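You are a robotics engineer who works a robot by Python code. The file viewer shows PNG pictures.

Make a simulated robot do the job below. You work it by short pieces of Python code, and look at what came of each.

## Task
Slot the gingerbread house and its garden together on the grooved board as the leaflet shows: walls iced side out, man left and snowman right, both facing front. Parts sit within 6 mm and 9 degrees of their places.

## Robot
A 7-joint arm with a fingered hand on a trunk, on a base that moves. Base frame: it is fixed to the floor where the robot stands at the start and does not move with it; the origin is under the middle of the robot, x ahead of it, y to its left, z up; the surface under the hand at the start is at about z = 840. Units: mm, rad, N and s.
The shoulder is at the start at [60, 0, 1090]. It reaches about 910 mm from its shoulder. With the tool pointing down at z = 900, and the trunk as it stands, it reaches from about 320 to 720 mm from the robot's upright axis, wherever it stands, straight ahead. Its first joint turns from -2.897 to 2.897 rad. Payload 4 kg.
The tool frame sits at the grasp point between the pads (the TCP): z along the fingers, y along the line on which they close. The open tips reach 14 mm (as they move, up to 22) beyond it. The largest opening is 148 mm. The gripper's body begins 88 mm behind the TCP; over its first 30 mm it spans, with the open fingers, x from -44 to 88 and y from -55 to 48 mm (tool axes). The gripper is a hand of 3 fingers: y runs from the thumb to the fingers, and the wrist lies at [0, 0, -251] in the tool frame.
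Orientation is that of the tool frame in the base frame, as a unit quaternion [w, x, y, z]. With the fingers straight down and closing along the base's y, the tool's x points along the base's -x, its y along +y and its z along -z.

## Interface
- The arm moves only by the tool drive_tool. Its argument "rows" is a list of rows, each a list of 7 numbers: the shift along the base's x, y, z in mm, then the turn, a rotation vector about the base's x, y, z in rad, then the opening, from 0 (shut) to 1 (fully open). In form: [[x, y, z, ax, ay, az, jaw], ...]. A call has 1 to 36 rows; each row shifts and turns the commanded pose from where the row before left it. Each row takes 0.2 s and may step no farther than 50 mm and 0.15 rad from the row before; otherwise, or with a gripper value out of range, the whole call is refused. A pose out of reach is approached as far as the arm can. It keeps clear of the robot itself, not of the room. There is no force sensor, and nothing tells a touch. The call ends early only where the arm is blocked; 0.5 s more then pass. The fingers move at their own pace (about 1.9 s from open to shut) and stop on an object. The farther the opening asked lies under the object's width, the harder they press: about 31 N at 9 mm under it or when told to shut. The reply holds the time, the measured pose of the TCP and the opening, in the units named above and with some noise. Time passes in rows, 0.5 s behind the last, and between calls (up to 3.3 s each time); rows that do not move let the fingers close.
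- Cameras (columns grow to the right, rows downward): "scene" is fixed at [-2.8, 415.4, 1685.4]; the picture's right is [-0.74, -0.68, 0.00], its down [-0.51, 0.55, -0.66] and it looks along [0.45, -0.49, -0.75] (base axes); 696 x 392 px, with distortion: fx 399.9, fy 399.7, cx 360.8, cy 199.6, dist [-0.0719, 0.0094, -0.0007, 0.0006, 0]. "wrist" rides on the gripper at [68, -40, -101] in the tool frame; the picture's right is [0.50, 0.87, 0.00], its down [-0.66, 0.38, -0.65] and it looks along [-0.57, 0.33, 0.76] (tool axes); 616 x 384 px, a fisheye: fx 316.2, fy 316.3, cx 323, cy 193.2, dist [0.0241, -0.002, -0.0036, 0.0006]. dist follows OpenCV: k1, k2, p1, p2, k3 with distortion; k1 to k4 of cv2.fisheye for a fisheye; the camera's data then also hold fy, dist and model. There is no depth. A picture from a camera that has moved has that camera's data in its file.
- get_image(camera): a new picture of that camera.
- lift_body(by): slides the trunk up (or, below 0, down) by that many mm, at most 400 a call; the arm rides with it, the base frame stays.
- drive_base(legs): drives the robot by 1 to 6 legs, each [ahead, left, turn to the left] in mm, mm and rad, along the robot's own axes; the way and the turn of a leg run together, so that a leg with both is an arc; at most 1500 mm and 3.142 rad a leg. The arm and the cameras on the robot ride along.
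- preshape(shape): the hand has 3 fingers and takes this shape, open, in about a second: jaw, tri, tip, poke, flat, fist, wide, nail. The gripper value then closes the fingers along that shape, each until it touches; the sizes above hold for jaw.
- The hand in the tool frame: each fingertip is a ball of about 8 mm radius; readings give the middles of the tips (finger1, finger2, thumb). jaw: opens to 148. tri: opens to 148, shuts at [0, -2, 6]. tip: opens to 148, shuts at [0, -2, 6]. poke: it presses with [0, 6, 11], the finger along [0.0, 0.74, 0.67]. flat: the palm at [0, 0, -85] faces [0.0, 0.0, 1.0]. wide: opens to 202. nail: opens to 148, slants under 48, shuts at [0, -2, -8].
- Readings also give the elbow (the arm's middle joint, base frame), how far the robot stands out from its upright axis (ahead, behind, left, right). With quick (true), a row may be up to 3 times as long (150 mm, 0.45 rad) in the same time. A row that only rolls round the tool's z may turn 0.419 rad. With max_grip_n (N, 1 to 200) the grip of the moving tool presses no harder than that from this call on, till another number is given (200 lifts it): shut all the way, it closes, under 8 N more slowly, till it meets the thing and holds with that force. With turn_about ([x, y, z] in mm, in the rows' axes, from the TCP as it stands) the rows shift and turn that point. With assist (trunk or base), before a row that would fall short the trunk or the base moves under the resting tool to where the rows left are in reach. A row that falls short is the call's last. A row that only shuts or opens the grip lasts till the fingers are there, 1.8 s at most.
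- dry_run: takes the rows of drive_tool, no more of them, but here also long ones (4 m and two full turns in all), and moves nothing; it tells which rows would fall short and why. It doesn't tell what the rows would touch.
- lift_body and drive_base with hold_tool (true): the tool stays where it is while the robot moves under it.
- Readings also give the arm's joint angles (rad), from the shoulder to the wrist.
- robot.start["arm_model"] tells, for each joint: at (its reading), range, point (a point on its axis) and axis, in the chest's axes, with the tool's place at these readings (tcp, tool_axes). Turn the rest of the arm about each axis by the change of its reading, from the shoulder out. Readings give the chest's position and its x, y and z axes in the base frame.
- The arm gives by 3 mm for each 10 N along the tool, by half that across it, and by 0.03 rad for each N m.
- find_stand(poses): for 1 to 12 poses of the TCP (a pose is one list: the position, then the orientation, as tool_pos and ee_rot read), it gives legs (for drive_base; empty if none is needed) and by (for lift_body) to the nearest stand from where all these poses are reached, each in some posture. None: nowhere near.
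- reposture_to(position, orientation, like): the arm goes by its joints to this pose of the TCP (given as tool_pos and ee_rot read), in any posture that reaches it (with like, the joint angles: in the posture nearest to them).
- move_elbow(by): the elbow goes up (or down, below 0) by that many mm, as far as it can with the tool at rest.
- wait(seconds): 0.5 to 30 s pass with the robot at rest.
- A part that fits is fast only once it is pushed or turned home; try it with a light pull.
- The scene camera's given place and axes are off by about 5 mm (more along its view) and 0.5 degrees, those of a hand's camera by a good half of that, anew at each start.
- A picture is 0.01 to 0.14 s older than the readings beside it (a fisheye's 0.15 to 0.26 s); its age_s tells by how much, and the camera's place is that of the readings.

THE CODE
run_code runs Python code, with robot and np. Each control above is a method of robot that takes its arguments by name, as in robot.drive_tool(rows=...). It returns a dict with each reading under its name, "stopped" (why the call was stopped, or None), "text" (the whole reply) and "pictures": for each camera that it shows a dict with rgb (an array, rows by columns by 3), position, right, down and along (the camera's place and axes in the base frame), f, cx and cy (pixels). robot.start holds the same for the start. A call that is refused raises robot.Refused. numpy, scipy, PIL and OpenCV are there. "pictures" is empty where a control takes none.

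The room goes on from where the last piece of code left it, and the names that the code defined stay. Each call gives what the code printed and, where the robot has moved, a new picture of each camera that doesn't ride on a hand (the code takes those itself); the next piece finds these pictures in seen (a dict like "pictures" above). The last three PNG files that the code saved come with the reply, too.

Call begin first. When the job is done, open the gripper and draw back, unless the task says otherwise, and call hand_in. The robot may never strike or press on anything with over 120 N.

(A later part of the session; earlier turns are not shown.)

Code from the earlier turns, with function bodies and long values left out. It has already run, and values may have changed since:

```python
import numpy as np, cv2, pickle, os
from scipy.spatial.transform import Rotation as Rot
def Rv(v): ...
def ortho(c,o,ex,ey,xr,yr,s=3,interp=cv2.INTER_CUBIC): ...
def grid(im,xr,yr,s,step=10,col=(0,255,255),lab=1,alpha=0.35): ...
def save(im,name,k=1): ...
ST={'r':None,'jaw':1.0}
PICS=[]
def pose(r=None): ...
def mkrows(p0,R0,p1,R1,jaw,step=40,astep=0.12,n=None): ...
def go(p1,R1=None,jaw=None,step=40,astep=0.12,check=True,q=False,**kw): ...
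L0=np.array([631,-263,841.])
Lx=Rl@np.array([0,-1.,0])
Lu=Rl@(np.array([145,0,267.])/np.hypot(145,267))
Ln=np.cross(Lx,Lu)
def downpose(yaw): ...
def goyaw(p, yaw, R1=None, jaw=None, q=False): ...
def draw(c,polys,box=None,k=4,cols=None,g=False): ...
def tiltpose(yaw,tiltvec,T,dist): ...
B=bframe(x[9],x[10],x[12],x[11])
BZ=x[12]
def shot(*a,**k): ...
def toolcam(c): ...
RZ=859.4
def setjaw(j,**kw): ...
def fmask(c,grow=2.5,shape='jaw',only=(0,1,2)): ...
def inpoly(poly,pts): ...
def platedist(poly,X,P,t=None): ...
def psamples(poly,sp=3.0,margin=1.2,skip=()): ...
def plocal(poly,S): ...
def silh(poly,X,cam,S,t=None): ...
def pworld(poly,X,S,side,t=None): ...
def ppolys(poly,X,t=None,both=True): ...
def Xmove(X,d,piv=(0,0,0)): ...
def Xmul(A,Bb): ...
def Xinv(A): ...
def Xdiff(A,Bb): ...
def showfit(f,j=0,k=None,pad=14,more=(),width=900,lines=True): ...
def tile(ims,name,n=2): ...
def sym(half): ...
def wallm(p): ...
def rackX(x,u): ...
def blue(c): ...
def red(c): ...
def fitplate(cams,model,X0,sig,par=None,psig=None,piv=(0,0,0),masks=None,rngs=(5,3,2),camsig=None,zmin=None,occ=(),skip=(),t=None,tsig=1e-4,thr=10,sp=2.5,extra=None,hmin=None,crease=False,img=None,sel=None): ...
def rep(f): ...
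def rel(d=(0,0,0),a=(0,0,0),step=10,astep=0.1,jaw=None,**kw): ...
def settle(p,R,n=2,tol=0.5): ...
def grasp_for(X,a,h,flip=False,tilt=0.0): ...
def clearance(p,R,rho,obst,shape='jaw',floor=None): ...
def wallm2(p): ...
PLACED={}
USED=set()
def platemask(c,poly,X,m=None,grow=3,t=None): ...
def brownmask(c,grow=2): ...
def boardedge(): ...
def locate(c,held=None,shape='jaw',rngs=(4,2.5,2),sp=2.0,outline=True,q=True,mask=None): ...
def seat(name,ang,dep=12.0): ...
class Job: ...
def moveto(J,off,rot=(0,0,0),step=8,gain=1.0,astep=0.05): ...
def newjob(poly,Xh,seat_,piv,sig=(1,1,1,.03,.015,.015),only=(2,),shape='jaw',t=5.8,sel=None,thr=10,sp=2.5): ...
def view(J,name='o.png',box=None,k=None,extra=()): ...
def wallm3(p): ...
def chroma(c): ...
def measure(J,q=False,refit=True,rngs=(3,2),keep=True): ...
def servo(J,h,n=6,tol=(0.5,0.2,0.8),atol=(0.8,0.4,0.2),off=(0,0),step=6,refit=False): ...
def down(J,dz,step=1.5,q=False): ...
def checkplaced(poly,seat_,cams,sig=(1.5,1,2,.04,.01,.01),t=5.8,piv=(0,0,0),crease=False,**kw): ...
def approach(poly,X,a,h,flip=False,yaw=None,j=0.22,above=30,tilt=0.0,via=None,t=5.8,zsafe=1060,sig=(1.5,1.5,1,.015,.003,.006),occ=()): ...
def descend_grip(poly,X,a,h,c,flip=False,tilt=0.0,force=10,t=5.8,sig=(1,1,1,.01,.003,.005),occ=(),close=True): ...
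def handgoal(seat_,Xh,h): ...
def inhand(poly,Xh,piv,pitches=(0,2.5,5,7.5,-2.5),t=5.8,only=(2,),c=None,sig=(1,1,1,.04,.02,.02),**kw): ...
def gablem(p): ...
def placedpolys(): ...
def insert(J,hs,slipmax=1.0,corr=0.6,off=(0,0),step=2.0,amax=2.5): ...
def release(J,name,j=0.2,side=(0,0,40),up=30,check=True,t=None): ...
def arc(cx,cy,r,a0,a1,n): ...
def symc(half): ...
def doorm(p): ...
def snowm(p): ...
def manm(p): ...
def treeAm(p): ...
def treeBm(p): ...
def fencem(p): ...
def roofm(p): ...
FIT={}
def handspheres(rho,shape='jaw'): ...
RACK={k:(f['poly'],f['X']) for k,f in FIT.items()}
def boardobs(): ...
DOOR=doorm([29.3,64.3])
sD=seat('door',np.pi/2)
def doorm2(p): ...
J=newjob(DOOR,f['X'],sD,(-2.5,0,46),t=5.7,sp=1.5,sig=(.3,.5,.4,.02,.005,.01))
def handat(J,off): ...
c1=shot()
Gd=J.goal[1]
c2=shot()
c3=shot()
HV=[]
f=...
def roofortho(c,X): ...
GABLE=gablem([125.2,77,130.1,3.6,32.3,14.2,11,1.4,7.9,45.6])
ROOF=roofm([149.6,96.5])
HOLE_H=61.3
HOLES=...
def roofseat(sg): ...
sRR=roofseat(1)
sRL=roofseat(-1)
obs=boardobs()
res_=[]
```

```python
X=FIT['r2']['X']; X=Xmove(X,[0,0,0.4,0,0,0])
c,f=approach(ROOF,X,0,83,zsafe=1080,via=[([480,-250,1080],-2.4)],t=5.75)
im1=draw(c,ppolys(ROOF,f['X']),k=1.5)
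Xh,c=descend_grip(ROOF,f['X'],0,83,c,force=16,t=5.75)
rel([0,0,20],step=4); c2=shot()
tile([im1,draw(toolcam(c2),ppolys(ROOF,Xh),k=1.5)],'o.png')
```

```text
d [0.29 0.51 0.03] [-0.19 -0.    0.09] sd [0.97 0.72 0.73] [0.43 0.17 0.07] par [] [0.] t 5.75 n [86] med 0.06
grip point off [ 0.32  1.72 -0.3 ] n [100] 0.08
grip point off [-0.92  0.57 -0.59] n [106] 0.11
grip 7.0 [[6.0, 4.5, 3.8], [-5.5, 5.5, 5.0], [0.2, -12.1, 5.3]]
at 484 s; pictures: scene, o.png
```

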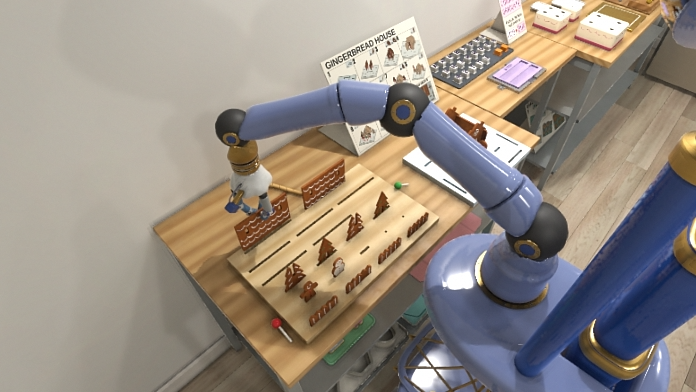

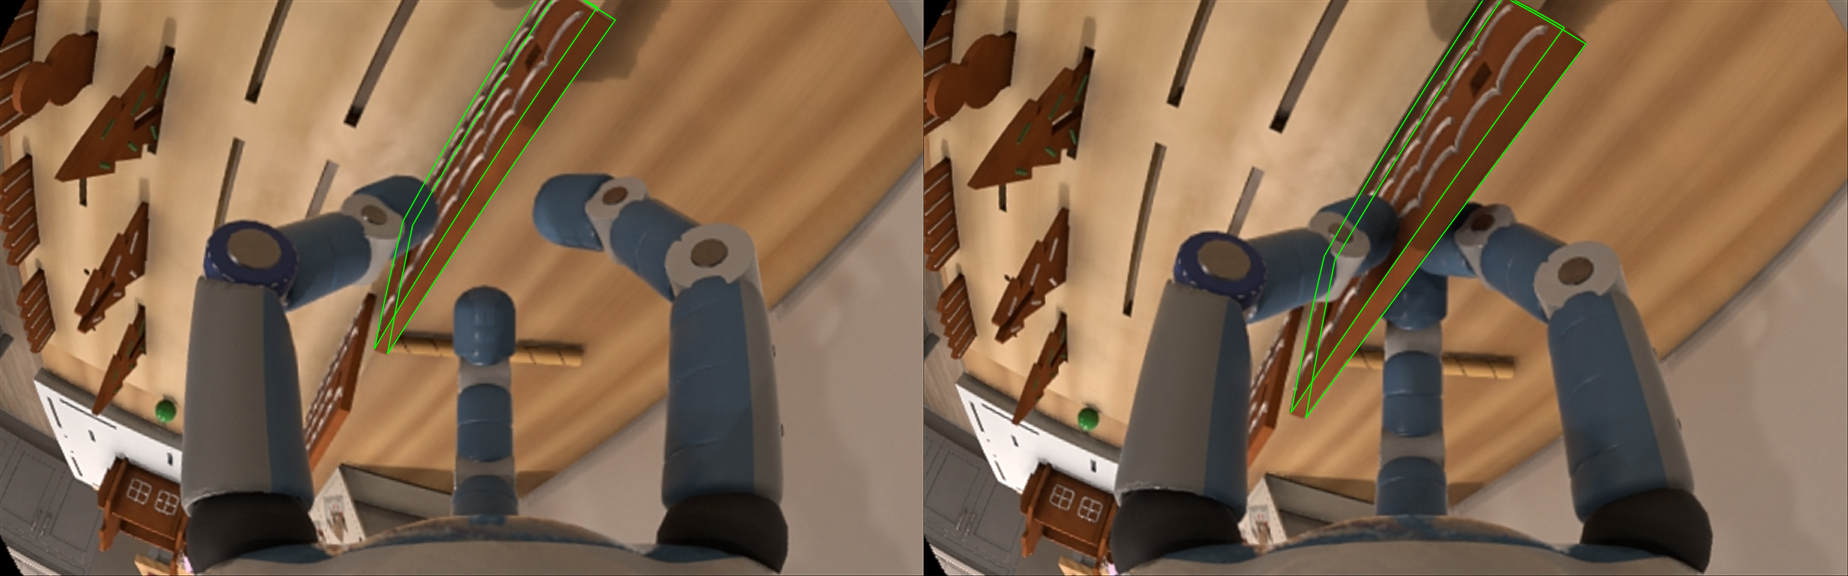

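```python
rel([-30,0,130],step=20)
goyaw([440,-200,1100],-0.6)
H=Xmul(Xmul(Xmul(B,sRR),(np.array([0,-60,0.]),np.eye(3))),Xinv(Xh)); print(H[0])
goyaw([420,-400,1105],0,H[1],q=False)
go([H[0][0],H[0][1],1070],H[1],step=25); go(H[0],H[1],step=15)
f=inhand(ROOF,Xh,(0,0,83),pitches=(0,2.5,5,7.5,10,13),t=5.75,sig=(1,1,1,.05,.02,.02))
tile([showfit(f,width=900),cv2.resize(f['cams'][0]['rgb'],None,fx=1.6,fy=1.6)],'o.png')
```

```text
t=488 pos [ 439.1 -199.7 1102.6] w 6.7 q [ 1.2   0.22  1.2   1.8  -0.21  1.27 -0.92] 
[ 417.42 -536.43 1018.46]
t=490 pos [ 421.3 -396.2 1104.3] w 6.7 q [ 1.04  0.26  0.98  2.   -1.14  1.28 -1.09] 
t=492 pos [ 415.3 -539.6 1069.7] w 6.7 q [ 1.19  0.43  0.82  1.88 -1.35  1.09 -1.2 ] 
t=493 pos [ 418.2 -535.  1017.7] w 6.9 q [ 1.14  0.53  0.78  1.94 -1.48  1.09 -1.04] 
in hand (array([-0.32,  3.77,  0.29]), array([ 2.52, -0.09,  0.75])) good 88 of [105] 0.10 sd [0.06 0.16 0.45] [0.07 0.23 0.09]
at 494 s; pictures: scene, o.png
```

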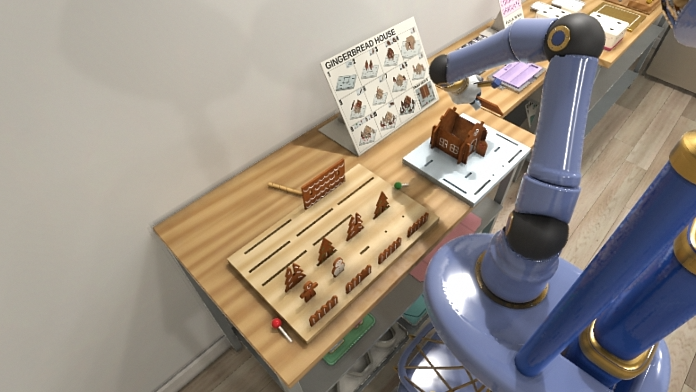

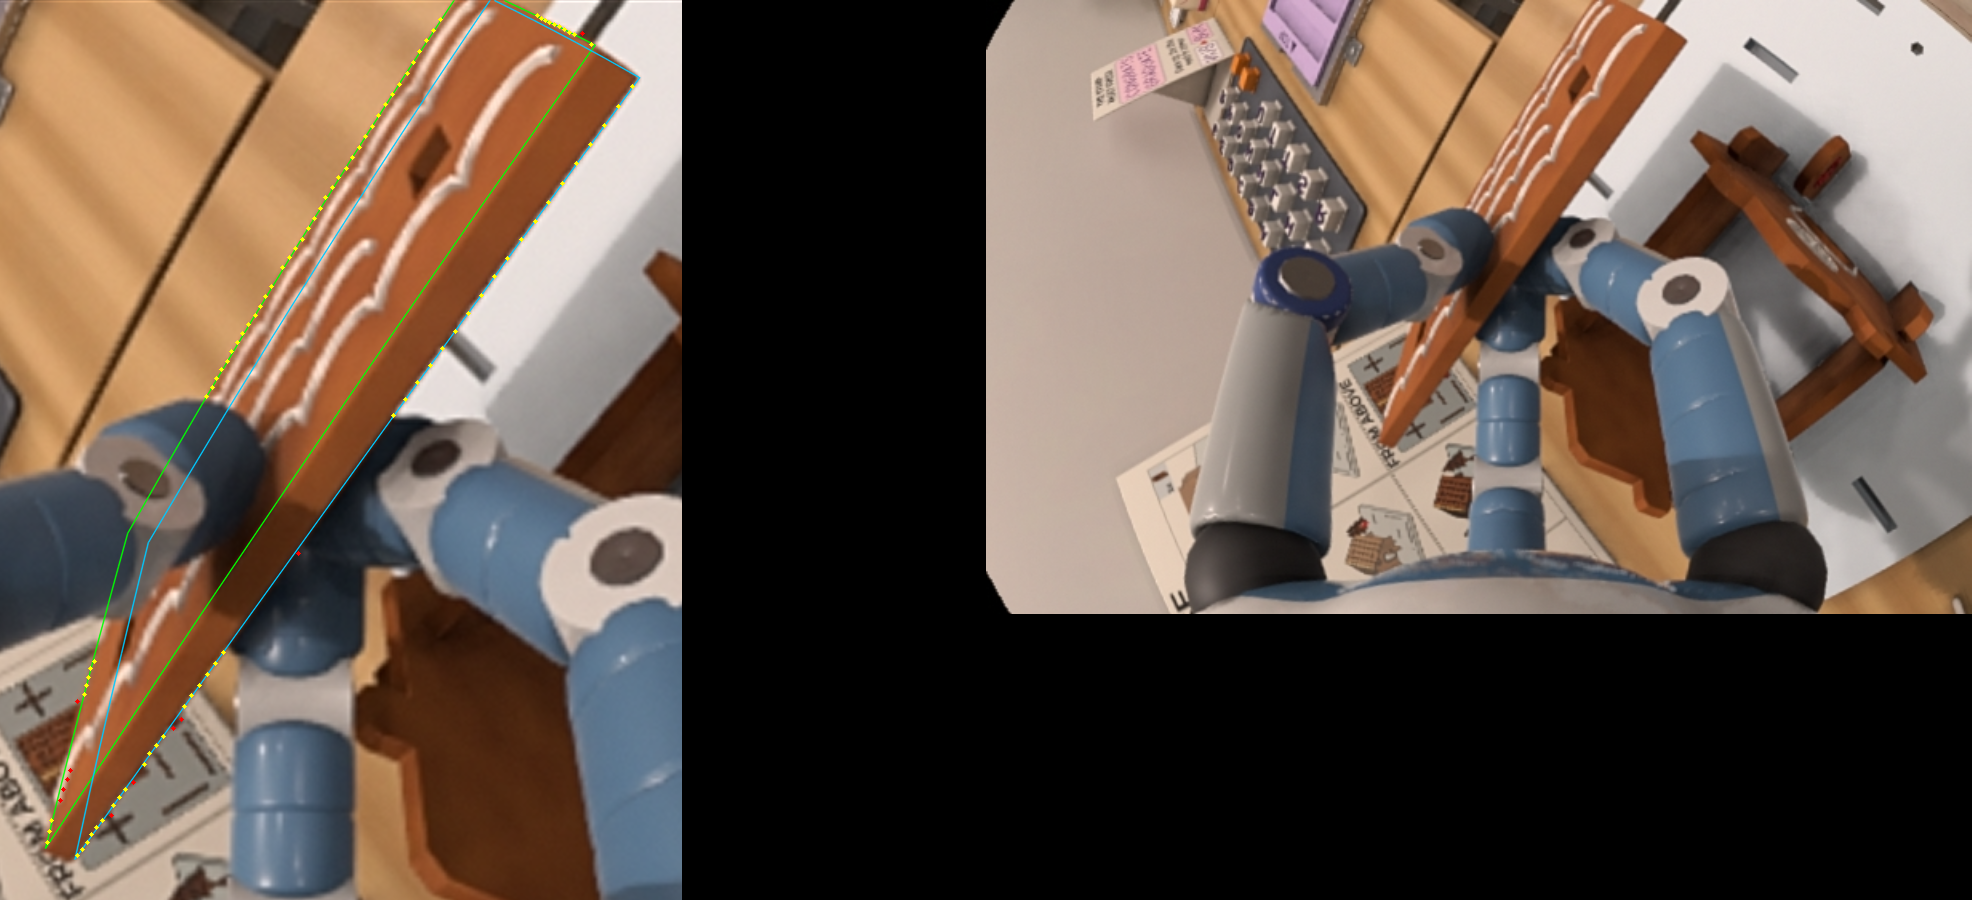

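```python
f=fitplate([f['cams'][0]],ROOF,f['X'],[.7,.7,.7,.02,.01,.01],piv=(0,0,83),rngs=(2,2),masks=[fmask(PICS[-1],only=(2,))],t=5.75); rep(f)
J=newjob(ROOF,f['X'],sRR,(0,0,83),t=5.75,sig=(.5,.7,.4,.03,.004,.015)); J.cut=False
measure(J,refit=False); moveto(J,[0,-28,0]); measure(J,keep=False); moveto(J,[0,-15,0],step=5); measure(J,keep=False)
def holepolys(X): return [p for h in HOLES for p in ppolys(h,X,5.75)]
view(J,box=(230,0,560,300),extra=holepolys(J.Xw)+ppolys(GABLE,Xmul(B,PLACED['front'][1]))+ppolys(GABLE,Xmul(B,PLACED['back'][1])))
```

```text
d [ 0.   -0.01  0.05] [0.01 0.02 0.01] sd [0.05 0.12 0.4 ] [0.07 0.21 0.07] par [] [0.] t 5.75 n [105] med 0.10
off [  0.74 -53.91   1.59] [ 2.53 -0.2   0.58] | slip [0. 0. 0.] [0. 0. 0.] n 0 0.00 | loc [ 0.03  1.02 -0.41] 29 0.11
off [  0.46 -27.64  -0.28] [ 0.26 -0.    0.37] | slip [0.01 0.09 0.14] [0.1  0.01 0.01] n 107 0.10 | loc [-0.02  0.51  0.27] 18 0.11
off [  0.53 -16.04   0.19] [-0.13  0.17 -0.24] | slip [-0.05  0.23  0.25] [0.22 0.04 0.  ] n 90 0.11 | loc [-0.55  0.35  0.33] 28 0.08
at 498 s; pictures: scene, o.png
```

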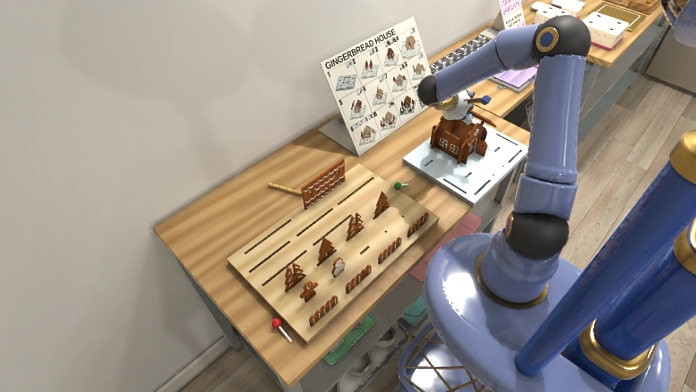

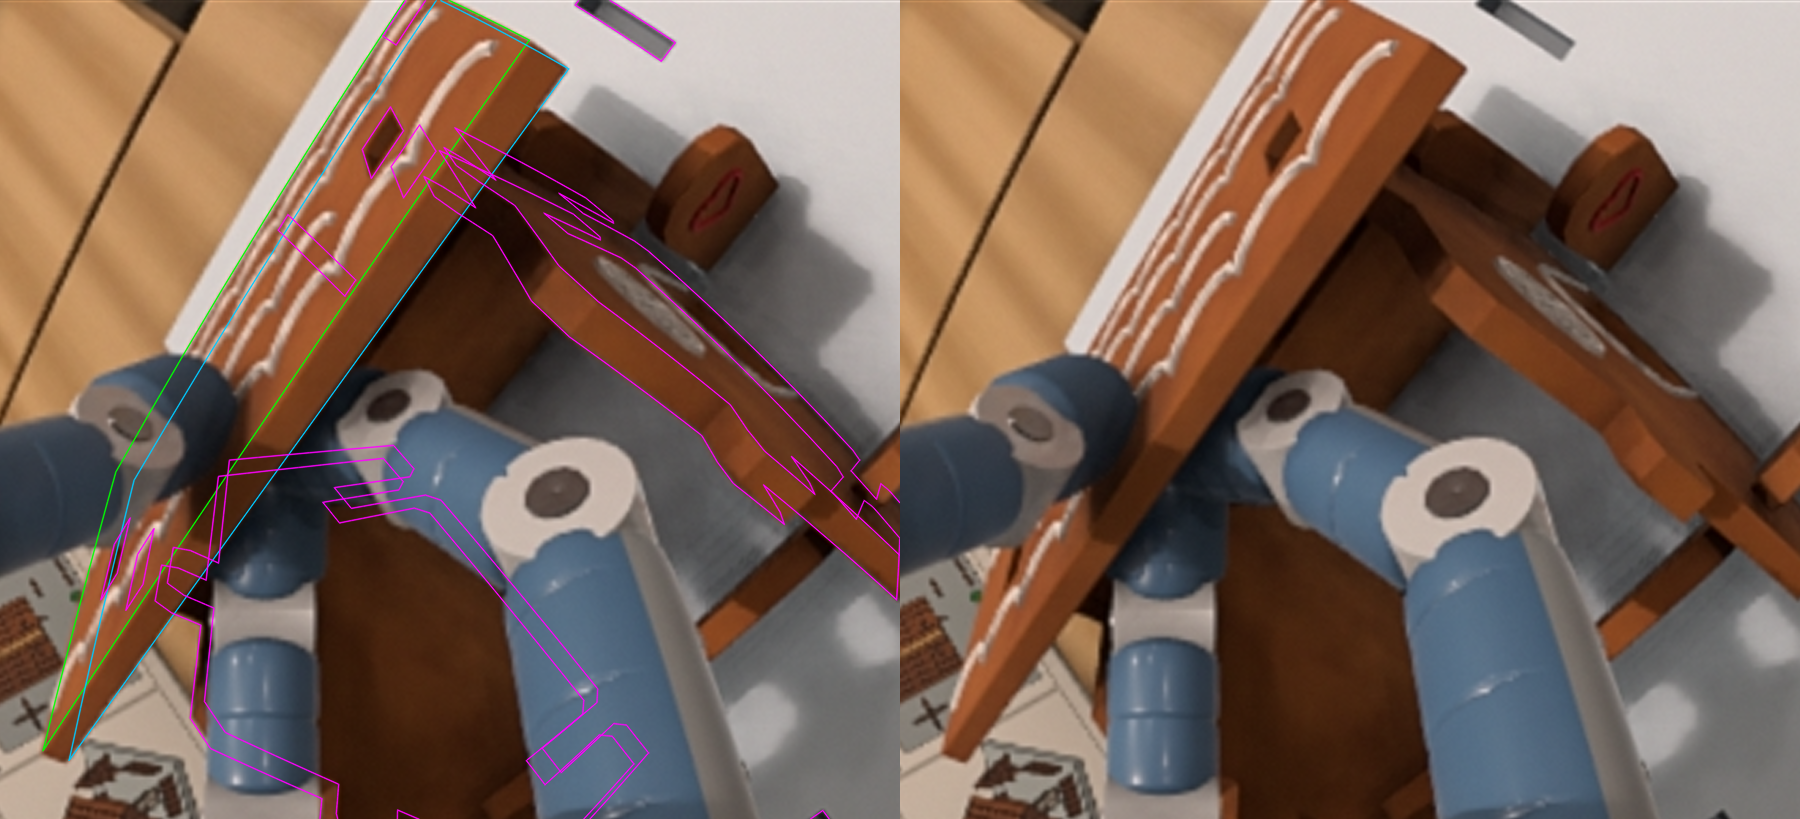

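```python
def lay(J,ys,corr=0.4,amax=1.5,off=(0,0)):
    s0=J.slip
    for y in ys:
        e=J.e; d=np.array([(off[0]-e[0][0])*corr,y-e[0][1],(off[1]-e[0][2])*corr])
        rel(J.goal[1]@d,step=1.5); measure(J,keep=False)
        if np.abs(J.slip[1]-s0[1]).max()>amax or np.abs(J.slip[0]-s0[0]).max()>2.5 or abs(J.e[0][1]-y)>2: print('halt'); return False
    return True
ok=lay(J,[-11,-8,-5,-2.5]); print(ok)
view(J,box=(230,0,500,300),extra=holepolys(J.Xw))
```

```text
off [  0.11 -11.66   0.03] [-0.06  0.12 -0.25] | slip [-0.01  0.24  0.22] [ 0.22  0.02 -0.01] n 89 0.10 | loc [-0.25  0.78  0.73] 28 0.11
off [-0.12 -7.63 -0.13] [-0.1   0.17 -0.21] | slip [-0.04  0.22  0.21] [ 0.22  0.03 -0.01] n 86 0.09 | loc [0.53 0.37 0.13] 26 0.07
off [-0.31 -5.29 -1.01] [-0.08  0.13 -0.24] | slip [-0.09  0.25  0.16] [0.23 0.07 0.01] n 83 0.09 | loc [0.68 0.47 0.05] 25 0.08
off [-0.11 -2.66 -0.63] [-0.09  0.14 -0.21] | slip [-0.02  0.23  0.29] [ 0.24  0.03 -0.  ] n 81 0.09 | loc [0.15 0.03 0.1 ] 23 0.06
True
at 503 s; pictures: scene, o.png
```

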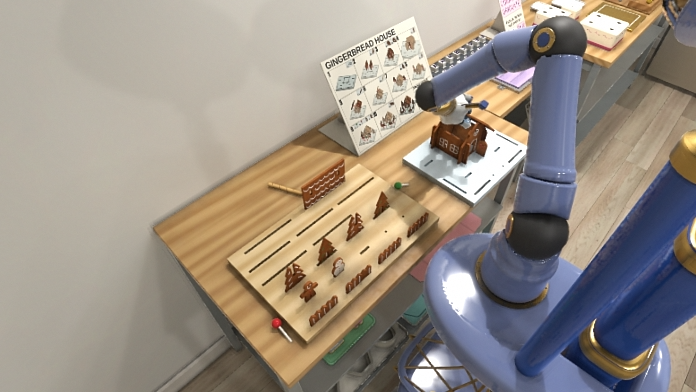

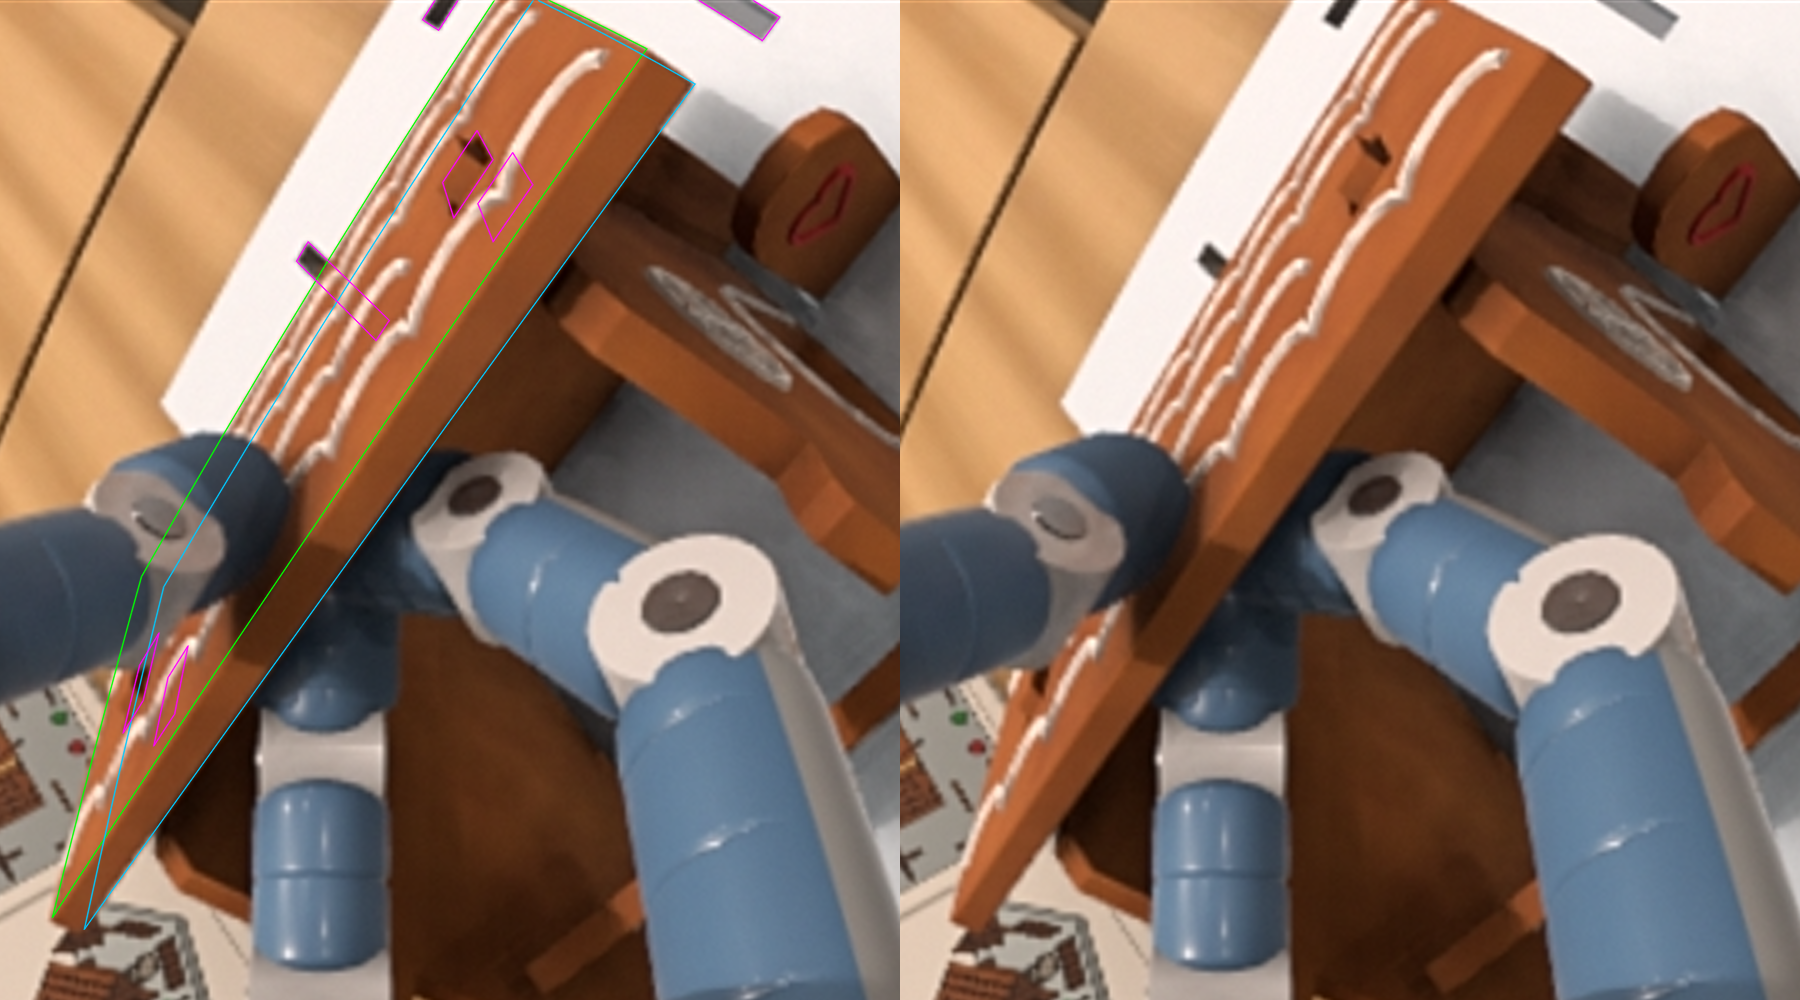

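```python
ok=lay(J,[-0.4],off=(0,-0.8))
setjaw(0.17); c1=shot()
rel(J.goal[1]@[0,0,32],step=5); c2=shot()
rel([0,0,50],step=15); c3=shot()
f=checkplaced(ROOF,sRR,[c1,c2,c3],t=5.75,sig=(1.5,1,2,.02,.015,.01),piv=(0,0,61)); PLACED['roofR']=(ROOF,Xmul(Xinv(B),f['X']))
tile([showfit(f,1,width=700),cv2.resize(c3['rgb'],None,fx=1.8,fy=1.8)],'o.png')
```

```text
off [ 0.03 -0.21 -0.06] [-0.13  0.15 -0.21] | slip [-0.02 -0.2   0.28] [-0.06  0.02  0.06] n 79 0.07 | loc [0.24 0.45 0.12] 27 0.05
stands at [ 0.54 -0.43 -1.27] [-0.21 -0.04 -0.15] n [76, 65, 111] med 0.07 board shift [-0.04  0.04  0.26]
at 511 s; pictures: scene
```

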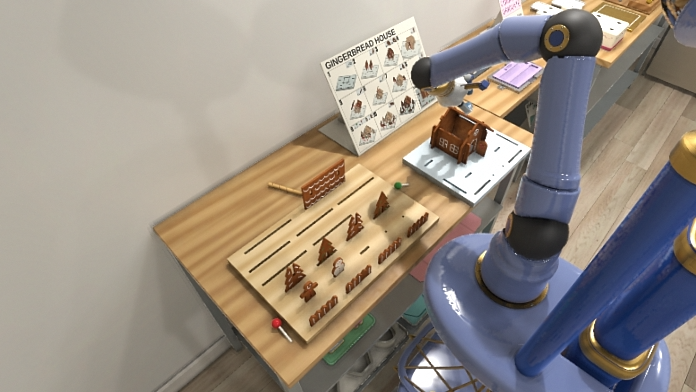

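```python
go([440,-380,1090],downpose(-0.5),step=30); ST['yaw']=-0.5
def drypath(W,jaw=0.2):
    p0,R0=pose(); rows=[]; idx=[]
    for p,R in W:
        r_=mkrows(p0,R0,p,R,jaw,step=200,astep=0.6); rows+=r_; idx.append(len(rows)); p0,R0=np.array(p,float),R
    print('rows',idx); d=robot.dry_run(rows=rows); print(d['text'].split('\n')[0][:600]); return 'every row' in d['text']
X=FIT['r1']['X']; obs=boardobs()
leaf=(np.array([(0,0),(420,0),(420,300),(0,300.)]),(L0,np.c_[Lx,-Ln,Lu])); obs['leaflet']=leaf
for tl in (50,60,70):
    tl_=np.radians(tl)
    pg,Rg=grasp_for(X,64,78,flip=True,tilt=tl_); ps,Rs=grasp_for(Xmul(B,sRL),64,78,flip=True,tilt=tl_)
    print(tl,pg,clearance(pg,Rg,22,{**obs,**{k:v for k,v in RACK.items() if k[0] in 't'}},floor=RZ),ps,clearance(ps,Rs,12,obs,floor=BZ),'wrist',ps-Rs[:,2]*251)
    nrm=-Xmul(B,sRL)[1][:,1]
    drypath([([500,-200,1090],downpose(-2.4)),([540,-150,1050],Rv([tl_/2,0,0])@downpose(-4.2)),(pg+[0,0,60],Rg),(pg,Rg),(pg+[0,0,150],Rg),([430,-280,1090],Rg),(ps+nrm*60+[0,0,60],Rs),(ps,Rs)])
```

```text
t=513 pos [ 440.9 -381.1 1088.7] w 25.0 q [ 1.37  0.5   1.13  1.58 -0.46  1.35 -1.25] 
50 [ 573.07 -139.16  929.26] {'leaflet': 41.9, 'floor': 43.4, 'tB1': 122.8, 'tA1': 150.1, 'back': 150.9} [ 352.2  -469.72  974.53] {'roofR': 0.9, 'front': 3.0, 'wallR': 33.0, 'wallL': 33.3, 'door': 40.7} wrist [ 155.5  -582.24 1082.46]
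rows [4, 8, 10, 11, 12, 14, 17, 18]
would fall short: row 17, 18 (row 17: joint 6, 7 at its end (1 is at the shoulder); short by 12.0 mm and 0.122 rad; another posture of the arm reaches the last pose; with assist the robot looks for a place from which the rows are in reach)
60 [ 573.05 -139.76  928.41] {'leaflet': 30.6, 'floor': 40.1, 'back': 112.7, 'wallL': 120.2, 'tB1': 122.1} [ 351.62 -469.06  973.96] {'front': 3.0, 'roofR': 4.4, 'wallL': 32.2, 'wallR': 35.3, 'door': 38.5} wrist [ 130.86 -554.01 1057.91]
rows [4, 8, 10, 11, 12, 14, 17, 18]
every row is in reach
70 [ 573.04 -140.2   927.46] {'floor': 16.6, 'leaflet': 19.5, 'back': 81.1, 'wallL': 83.2, 'roofR': 92.8} [ 351.21 -468.34  973.32] {'front': 3.0, 'roofR': 7.6, 'wallL': 31.4, 'door': 36.1, 'wallR': 37.7} wrist [ 113.09 -523.13 1030.75]
rows [4, 8, 10, 11, 12, 14, 17, 18]
every row is in reach
at 513 s; pictures: scene
```

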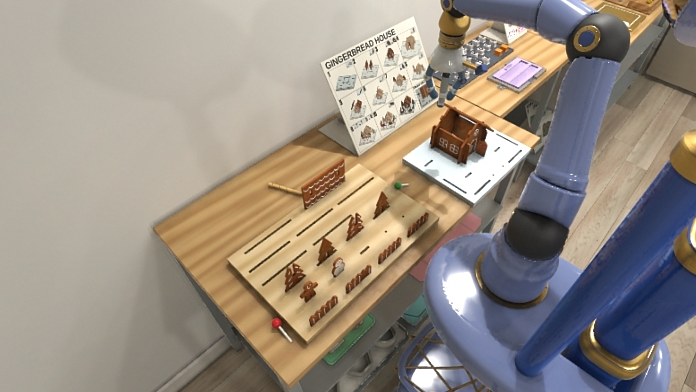

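```python
TL=np.radians(60); pg,Rg=grasp_for(X,64,78,flip=True,tilt=TL)
setjaw(0.2)
for p,R in [([500,-200,1090],downpose(-2.4)),([540,-150,1050],Rv([TL/2,0,0])@downpose(-4.2)),(pg+[0,0,70],Rg)]:
    r=go(p,R,astep=0.14); print('  elbow',r['elbow'])
ST['yaw']=-1.5*np.pi
go(pg+[0,-12,36],Rg,step=15)
c=shot(); f=fitplate([c],ROOF,X,(1.5,1.5,1,.01,.003,.006),zmin=RZ+3,crease=True,rngs=(4,3,2),t=5.75); rep(f)
save(draw(c,ppolys(ROOF,f['X'])+holepolys(f['X']),k=2),'w2.png')
```

```text
t=517 pos [ 499.4 -197.4 1091.1] w 29.6 q [ 0.72  0.35  0.75  1.6  -0.24  1.29  0.9 ] 
  elbow [178.1, -213.4, 1394.6]
t=520 pos [ 539.  -151.2 1050.3] w 29.6 q [0.61 0.53 0.48 1.51 0.29 1.25 2.35] 
  elbow [230.4, -242.6, 1365.8]
t=522 pos [ 572.2 -139.6  999. ] w 29.6 q [0.7  0.9  0.5  1.37 0.61 1.36 2.59] 
  elbow [285.5, -310.6, 1273.8]
t=523 pos [ 574.1 -151.6  963.7] w 29.6 q [0.7  0.96 0.47 1.35 0.6  1.34 2.54] 
d [-0.17 -0.2   1.75] [0.08 0.05 0.06] sd [1.34 0.31 0.1 ] [0.08 0.06 0.1 ] par [] [0.] t 5.75 n [141] med 0.08
at 523 s; pictures: scene, w2.png
```

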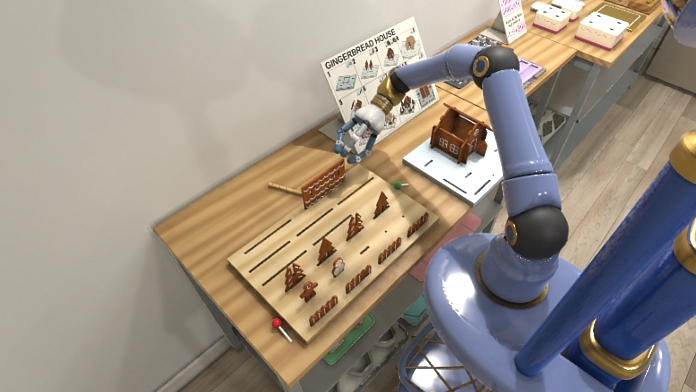

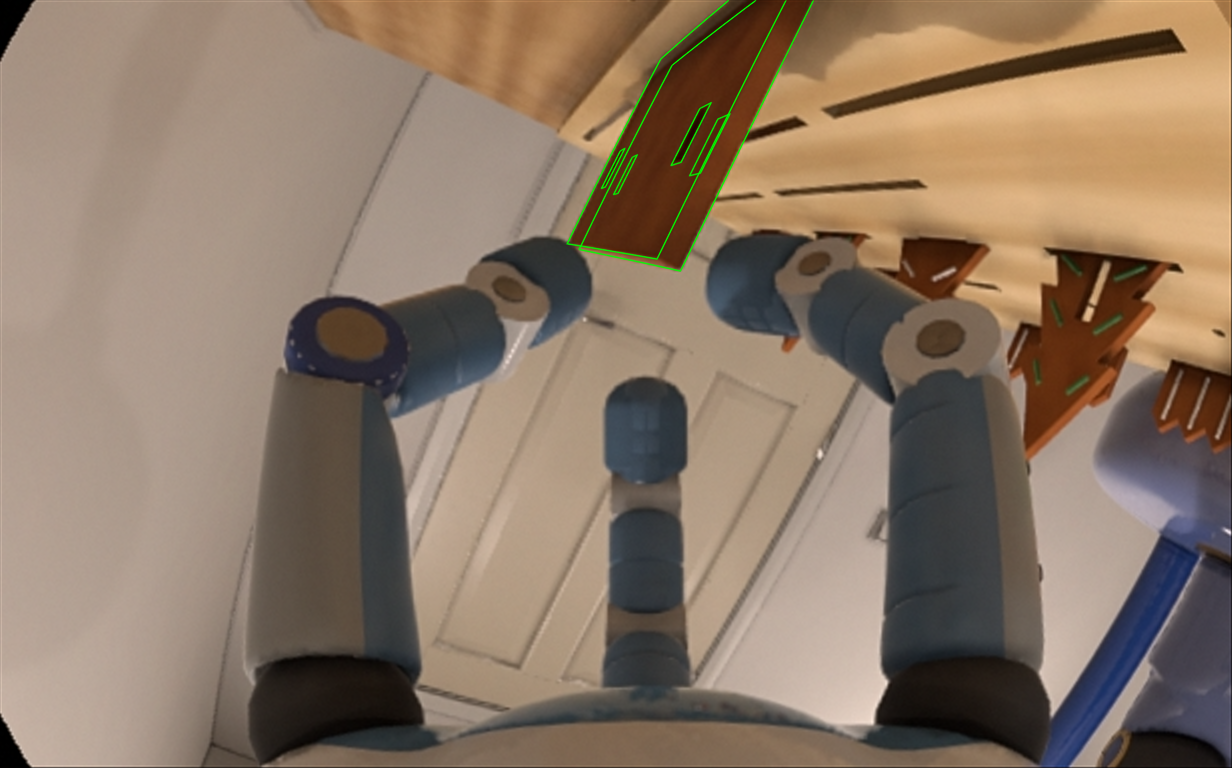

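```python
ROOF2=roofm([149.6,97.3])
X2=Xmove(X,[0,0,0,0,0,0])
Xh,c=descend_grip(ROOF2,X2,64,79,c,flip=True,tilt=TL,force=25,t=5.75,sig=(.3,1,.7,.005,.002,.004))
im1=draw(toolcam(c),ppolys(ROOF2,Xh),(230,0,450,260),3.4)
rel([0,0,4],step=2); c2=shot()
f=fitplate([toolcam(c2)],ROOF2,Xh,[.3,1,.5,.02,.03,.02],piv=(64,0,79),rngs=(5,3,2),masks=[fmask(c2)],t=5.75,hmin=12); rep(f)
tile([im1,draw(toolcam(c2),ppolys(ROOF2,Xh),(230,0,450,260),3.4)],'o2.png')
```

```text
grip point off [-1.4   0.79 -0.12] n [64] 0.05
grip point off [-0.33 -0.52  0.82] n [65] 0.04
grip 5.9 [[6.9, 4.7, 2.7], [-4.2, 5.3, 5.4], [0.7, -11.2, 4.4]]
d [ 0.11 -2.04  0.66] [1.21 0.7  0.21] sd [0.3  0.14 0.15] [0.27 0.97 0.05] par [] [0.] t 5.75 n [44] med 0.05
at 531 s; pictures: scene, o2.png
```

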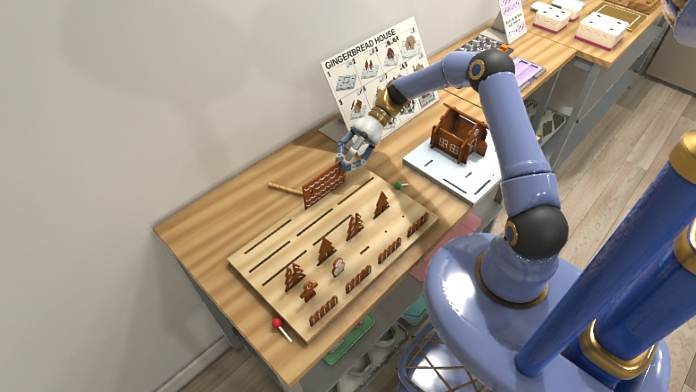

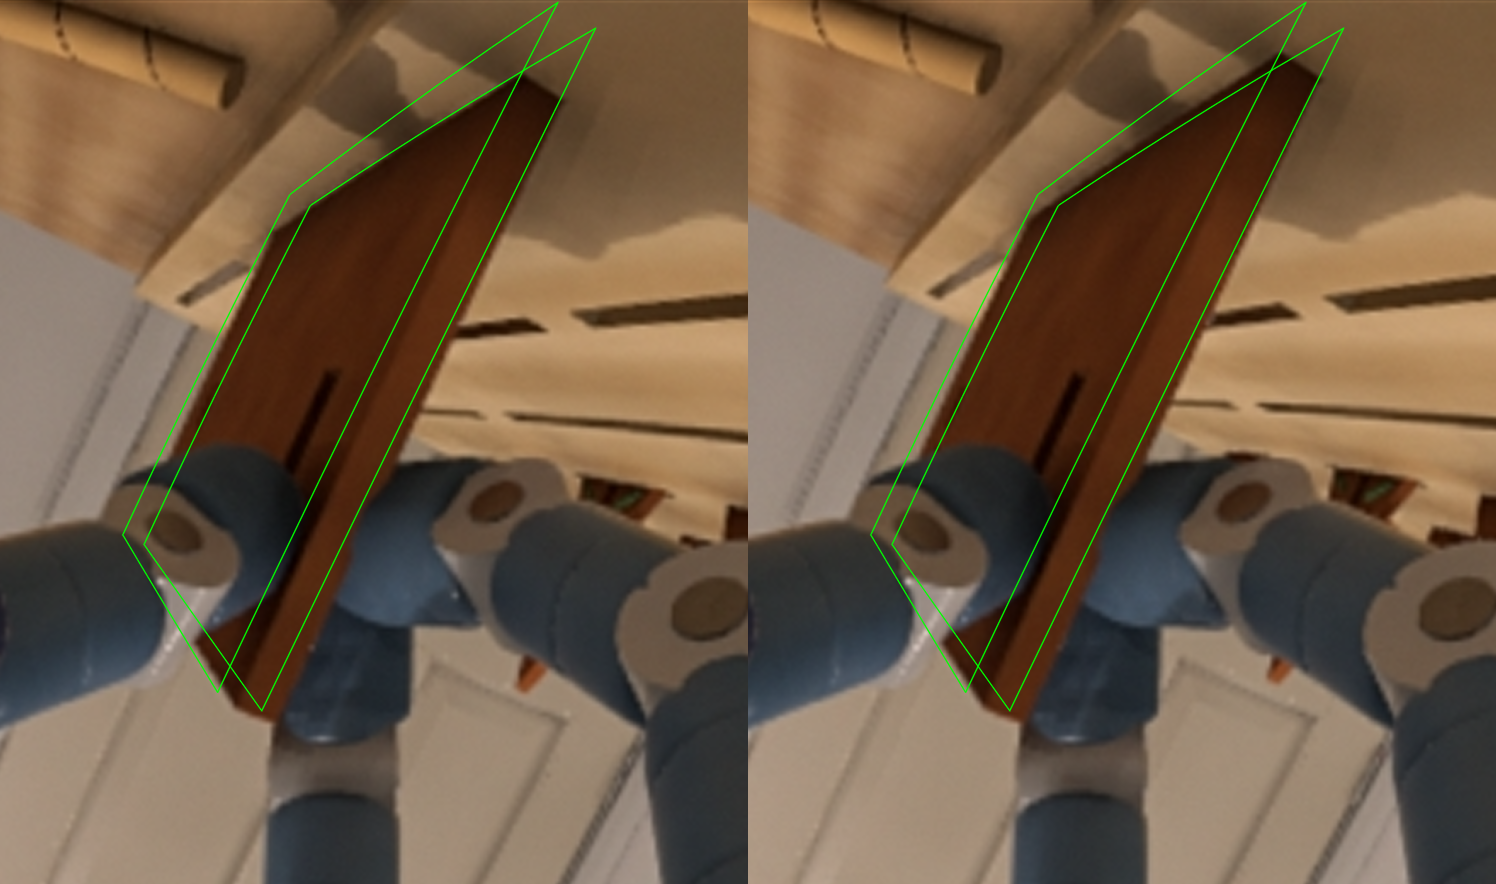

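```python
Xh1=f['X']
rel([0,0,12],step=2); c3=shot()
rel([0,0,30],step=6); c4=shot(); print(c4['grip'],c4['tips'].tolist())
tile([draw(toolcam(c),ppolys(ROOF2,Xh1),(230,0,450,260),3.4) for c in (c3,c4)],'o2.png')
```

```text
6.3 [[6.2, 4.7, 3.5], [-4.2, 5.3, 5.4], [0.7, -11.2, 4.4]]
at 535 s; pictures: scene, o2.png
```

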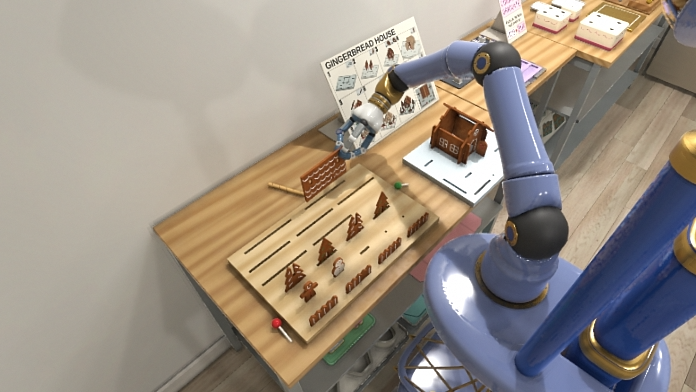

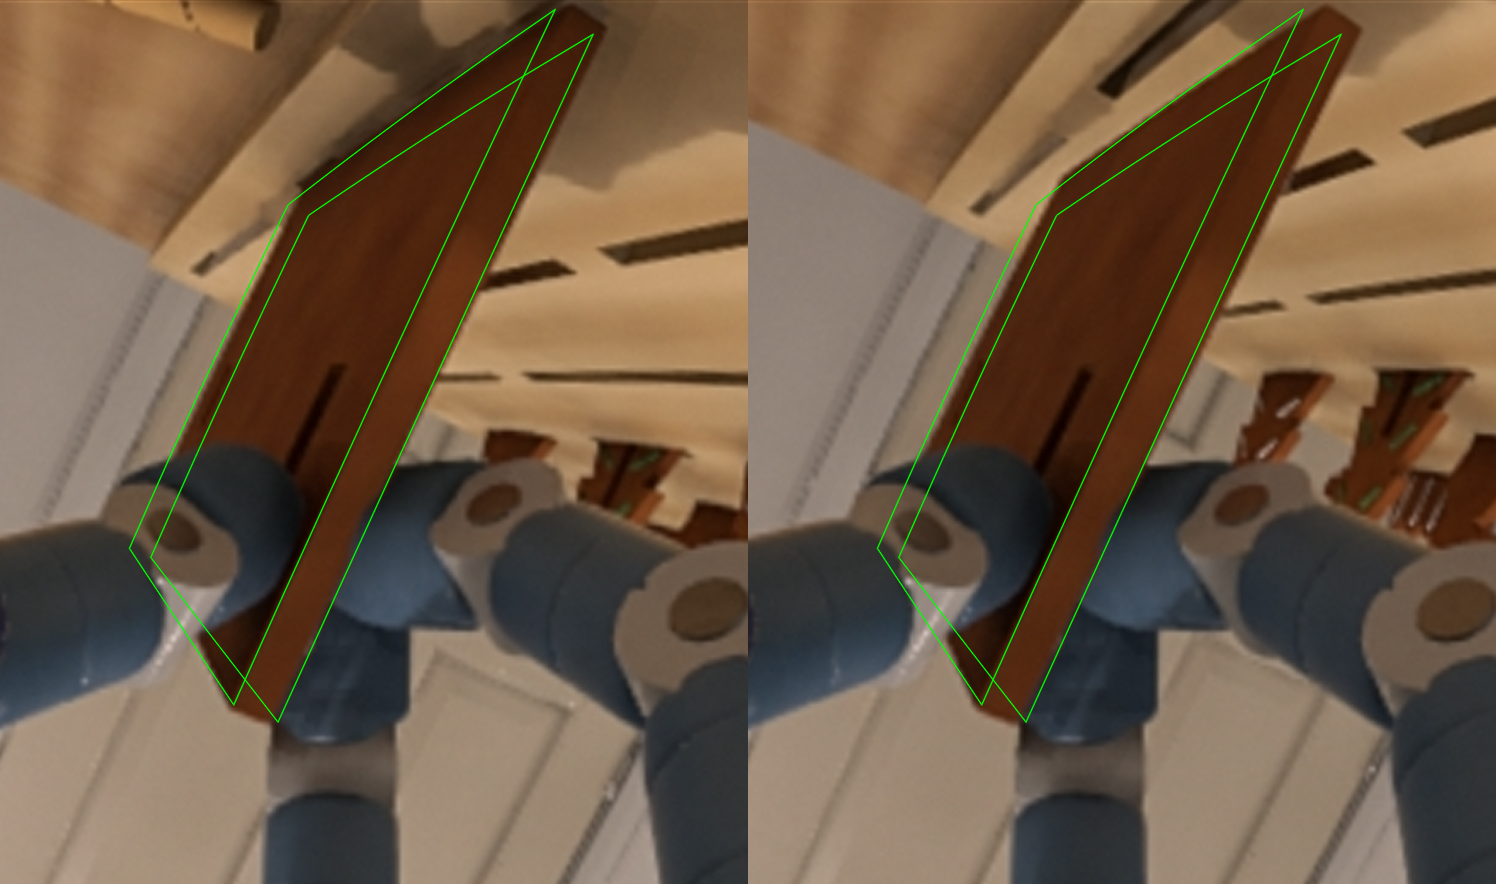

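```python
def roofin(c,X0,sig=(.4,1,.6,.03,.03,.03),rngs=(7,4,2,2),H=97.3):
    f=fitplate([toolcam(c)],roofm([149.6,H]),X0,list(sig),piv=(64,0,79),rngs=rngs,masks=[fmask(c,grow=1)],t=5.75,sp=2); return f
f=roofin(c4,Xh1); rep(f)
c5=shot(w=4); f5=roofin(c5,f['X'],rngs=(3,2)); rep(f5)
Xh=f5['X']; im1=showfit(f5,width=800)
rel([0,0,105],step=20)
Sg=Xmul(B,sRL); nrm=-Sg[1][:,1]
H=Xmul(Xmul(Sg,(np.array([0,-50,0.]),np.eye(3))),Xinv(Xh)); print(H[0])
Rg=pose()[1]
r=go([430,-280,1100],Rg,step=25); print(r['elbow'])
# check the held roof against the house along the turn
p0,R0=pose(); p1=H[0]+[0,0,85]; a=Rot.from_matrix(H[1]@R0.T).as_rotvec(); print('turn',np.degrees(np.linalg.norm(a)))
print([round(float(np.vstack(ppolys(ROOF2,Xmul((p0+(p1-p0)*t,Rv(a*t)@R0),Xh)))[:,2].min())) for t in np.linspace(0,1,9)])
print(drypath([(p1,H[1]),(H[0],H[1]),(H[0]-nrm*50,H[1]),(H[0]-nrm*50-H[1][:,2]*50,H[1])],0))
tile([im1],'o2.png',1)
```

```text
d [0.3  0.18 0.09] [-0.71 -3.56  0.47] sd [0.17 0.07 0.09] [0.07 0.07 0.02] par [] [0.] t 5.75 n [149] med 0.04
d [-0.03  0.05  0.09] [-0.56 -0.52 -0.4 ] sd [0.17 0.07 0.09] [0.06 0.07 0.02] par [] [0.] t 5.75 n [148] med 0.05
[ 352.29 -436.4  1010.18]
t=543 pos [ 429.8 -280.9 1102.4] w 6.2 q [1.07 0.6  0.44 1.52 0.57 1.73 2.44] 
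[170.0, -325.7, 1350.2]
turn 101.58103080026866
[1013, 1020, 1020, 1021, 1022, 1025, 1029, 1033, 1037]
rows [3, 4, 5, 6]
would fall short: row 3 (row 3: joint 6, 7 at its end (1 is at the shoulder); short by 7.0 mm and 0.07 rad; another posture of the arm reaches the last pose; with assist the robot looks for a place from which the rows are in reach)
False
at 543 s; pictures: scene, o2.png
```

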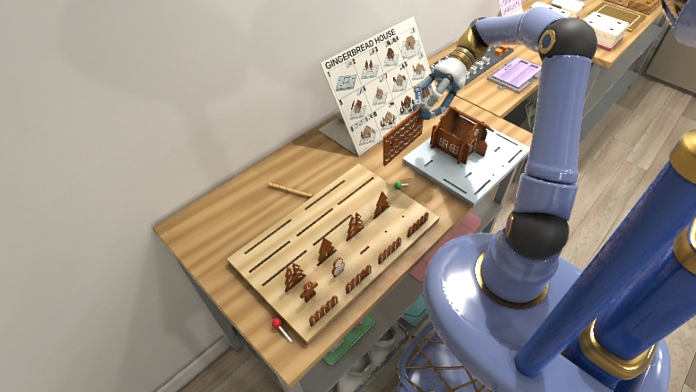

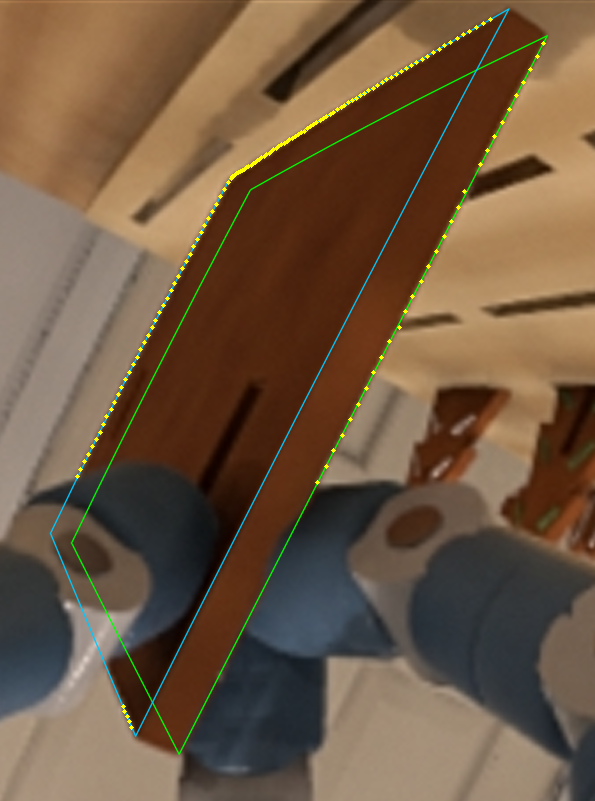

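```python
c=shot(); f=roofin(c,Xh); rep(f); Xh=f['X']
H=Xmul(Xmul(Sg,(np.array([0,-45,0.]),np.eye(3))),Xinv(Xh)); print(H[0], ST['r']['joint angles'])
obs=boardobs()
def pathclear(W,poly,Xh,obs,n=10):
    p0,R0=pose(); m=1e9; mh=1e9
    q=np.array([[a,0,h] for a in np.linspace(-75,75,13) for h in np.linspace(0,97,9)])
    for p1,R1 in W:
        a=Rot.from_matrix(R1@R0.T).as_rotvec()
        for t in np.linspace(0,1,n):
            Hh=(p0+(p1-p0)*t,Rv(a*t)@R0); Xw=Xmul(Hh,Xh); P=Xw[0]+q@Xw[1].T
            m=min(m,min(platedist(pp,XX,P).min() for pp,XX in obs.values())-3); mh=min(mh,min(clearance(Hh[0],Hh[1],12,obs).values()))
        p0,R0=np.array(p1),R1
    return round(m,1),mh
for d in ([0,0,0],[0,0,30],[20,0,30],[0,-30,50]):
    W=[(H[0]+d,H[1]),(H[0],H[1])]; print(d,pathclear(W,ROOF2,Xh,obs))
    drypath(W+[(H[0]-nrm*45,H[1]),(H[0]-nrm*45-H[1][:,2]*50,H[1])],0)
```

```text
d [ 0.21 -0.08 -0.16] [ 1.18 -1.2   0.98] sd [0.2  0.08 0.11] [0.07 0.08 0.02] par [] [0.] t 5.75 n [139] med 0.07
[ 352.36 -439.84 1006.5 ] [1.073, 0.602, 0.436, 1.517, 0.572, 1.73, 2.442]
[0, 0, 0] (np.float64(33.8), 19.1)
rows [4, 5, 6, 7]
every row is in reach
[0, 0, 30] (np.float64(33.8), 19.5)
rows [4, 5, 6, 7]
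every row is in reach
[20, 0, 30] (np.float64(33.8), 19.3)
rows [4, 5, 6, 7]
every row is in reach
[0, -30, 50] (np.float64(33.8), 19.5)
rows [4, 5, 6, 7]
would fall short: row 4 (row 4: joint 7 at its end (1 is at the shoulder); short by 6.0 mm and 0.052 rad; another posture of the arm reaches the last pose; with assist the robot looks for a place from which the rows are in reach)
at 544 s; pictures: scene
```

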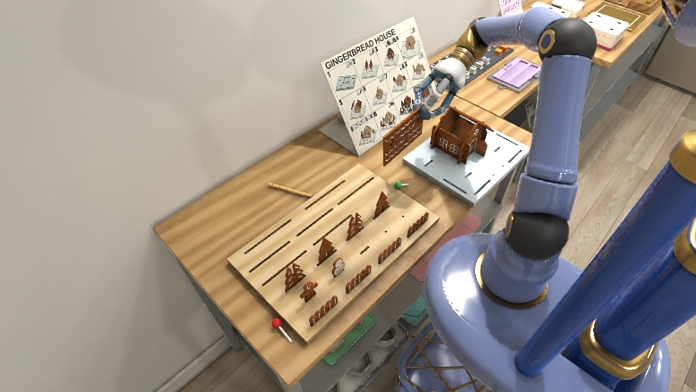

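```python
r=go(H[0]+[0,0,25],H[1],step=25,astep=0.12); print(r['elbow'])
c=shot(w=0.5); best=None
for ang in (0,2,4,6):
    ax=Xh[1].T@np.array([1.,0,0])   # sag is about the tool's x axis
    for sgn in ((1,-1) if ang else (1,)):
        try: f=roofin(c,Xmove(Xh,np.r_[0,0,0,ax*np.radians(ang)*sgn],piv=(64,0,79)))
        except Exception as e: continue
        g=(np.abs(f['res'][0])<.35).sum()
        if best is None or g>best[0]: best=(g,f)
f=best[1]; print(best[0],f['n'],Xdiff(Xh,f['X'])); rep(f)
tile([showfit(f,width=800),cv2.resize(c['rgb'],None,fx=1.8,fy=1.8)],'o2.png')
```

```text
t=548 pos [ 352.  -440.3 1031. ] w 6.2 q [1.49 0.48 0.11 2.16 1.3  1.31 3.  ] 
[76.6, -326.9, 1372.3]
135 [140] (array([ 4.25,  1.86, -3.6 ]), array([ 1.04, -3.21, -0.46]))
d [-0.28 -0.11 -0.16] [ 1.04 -3.21 -0.46] sd [0.18 0.06 0.12] [0.06 0.07 0.02] par [] [0.] t 5.75 n [140] med 0.04
at 548 s; pictures: scene
```

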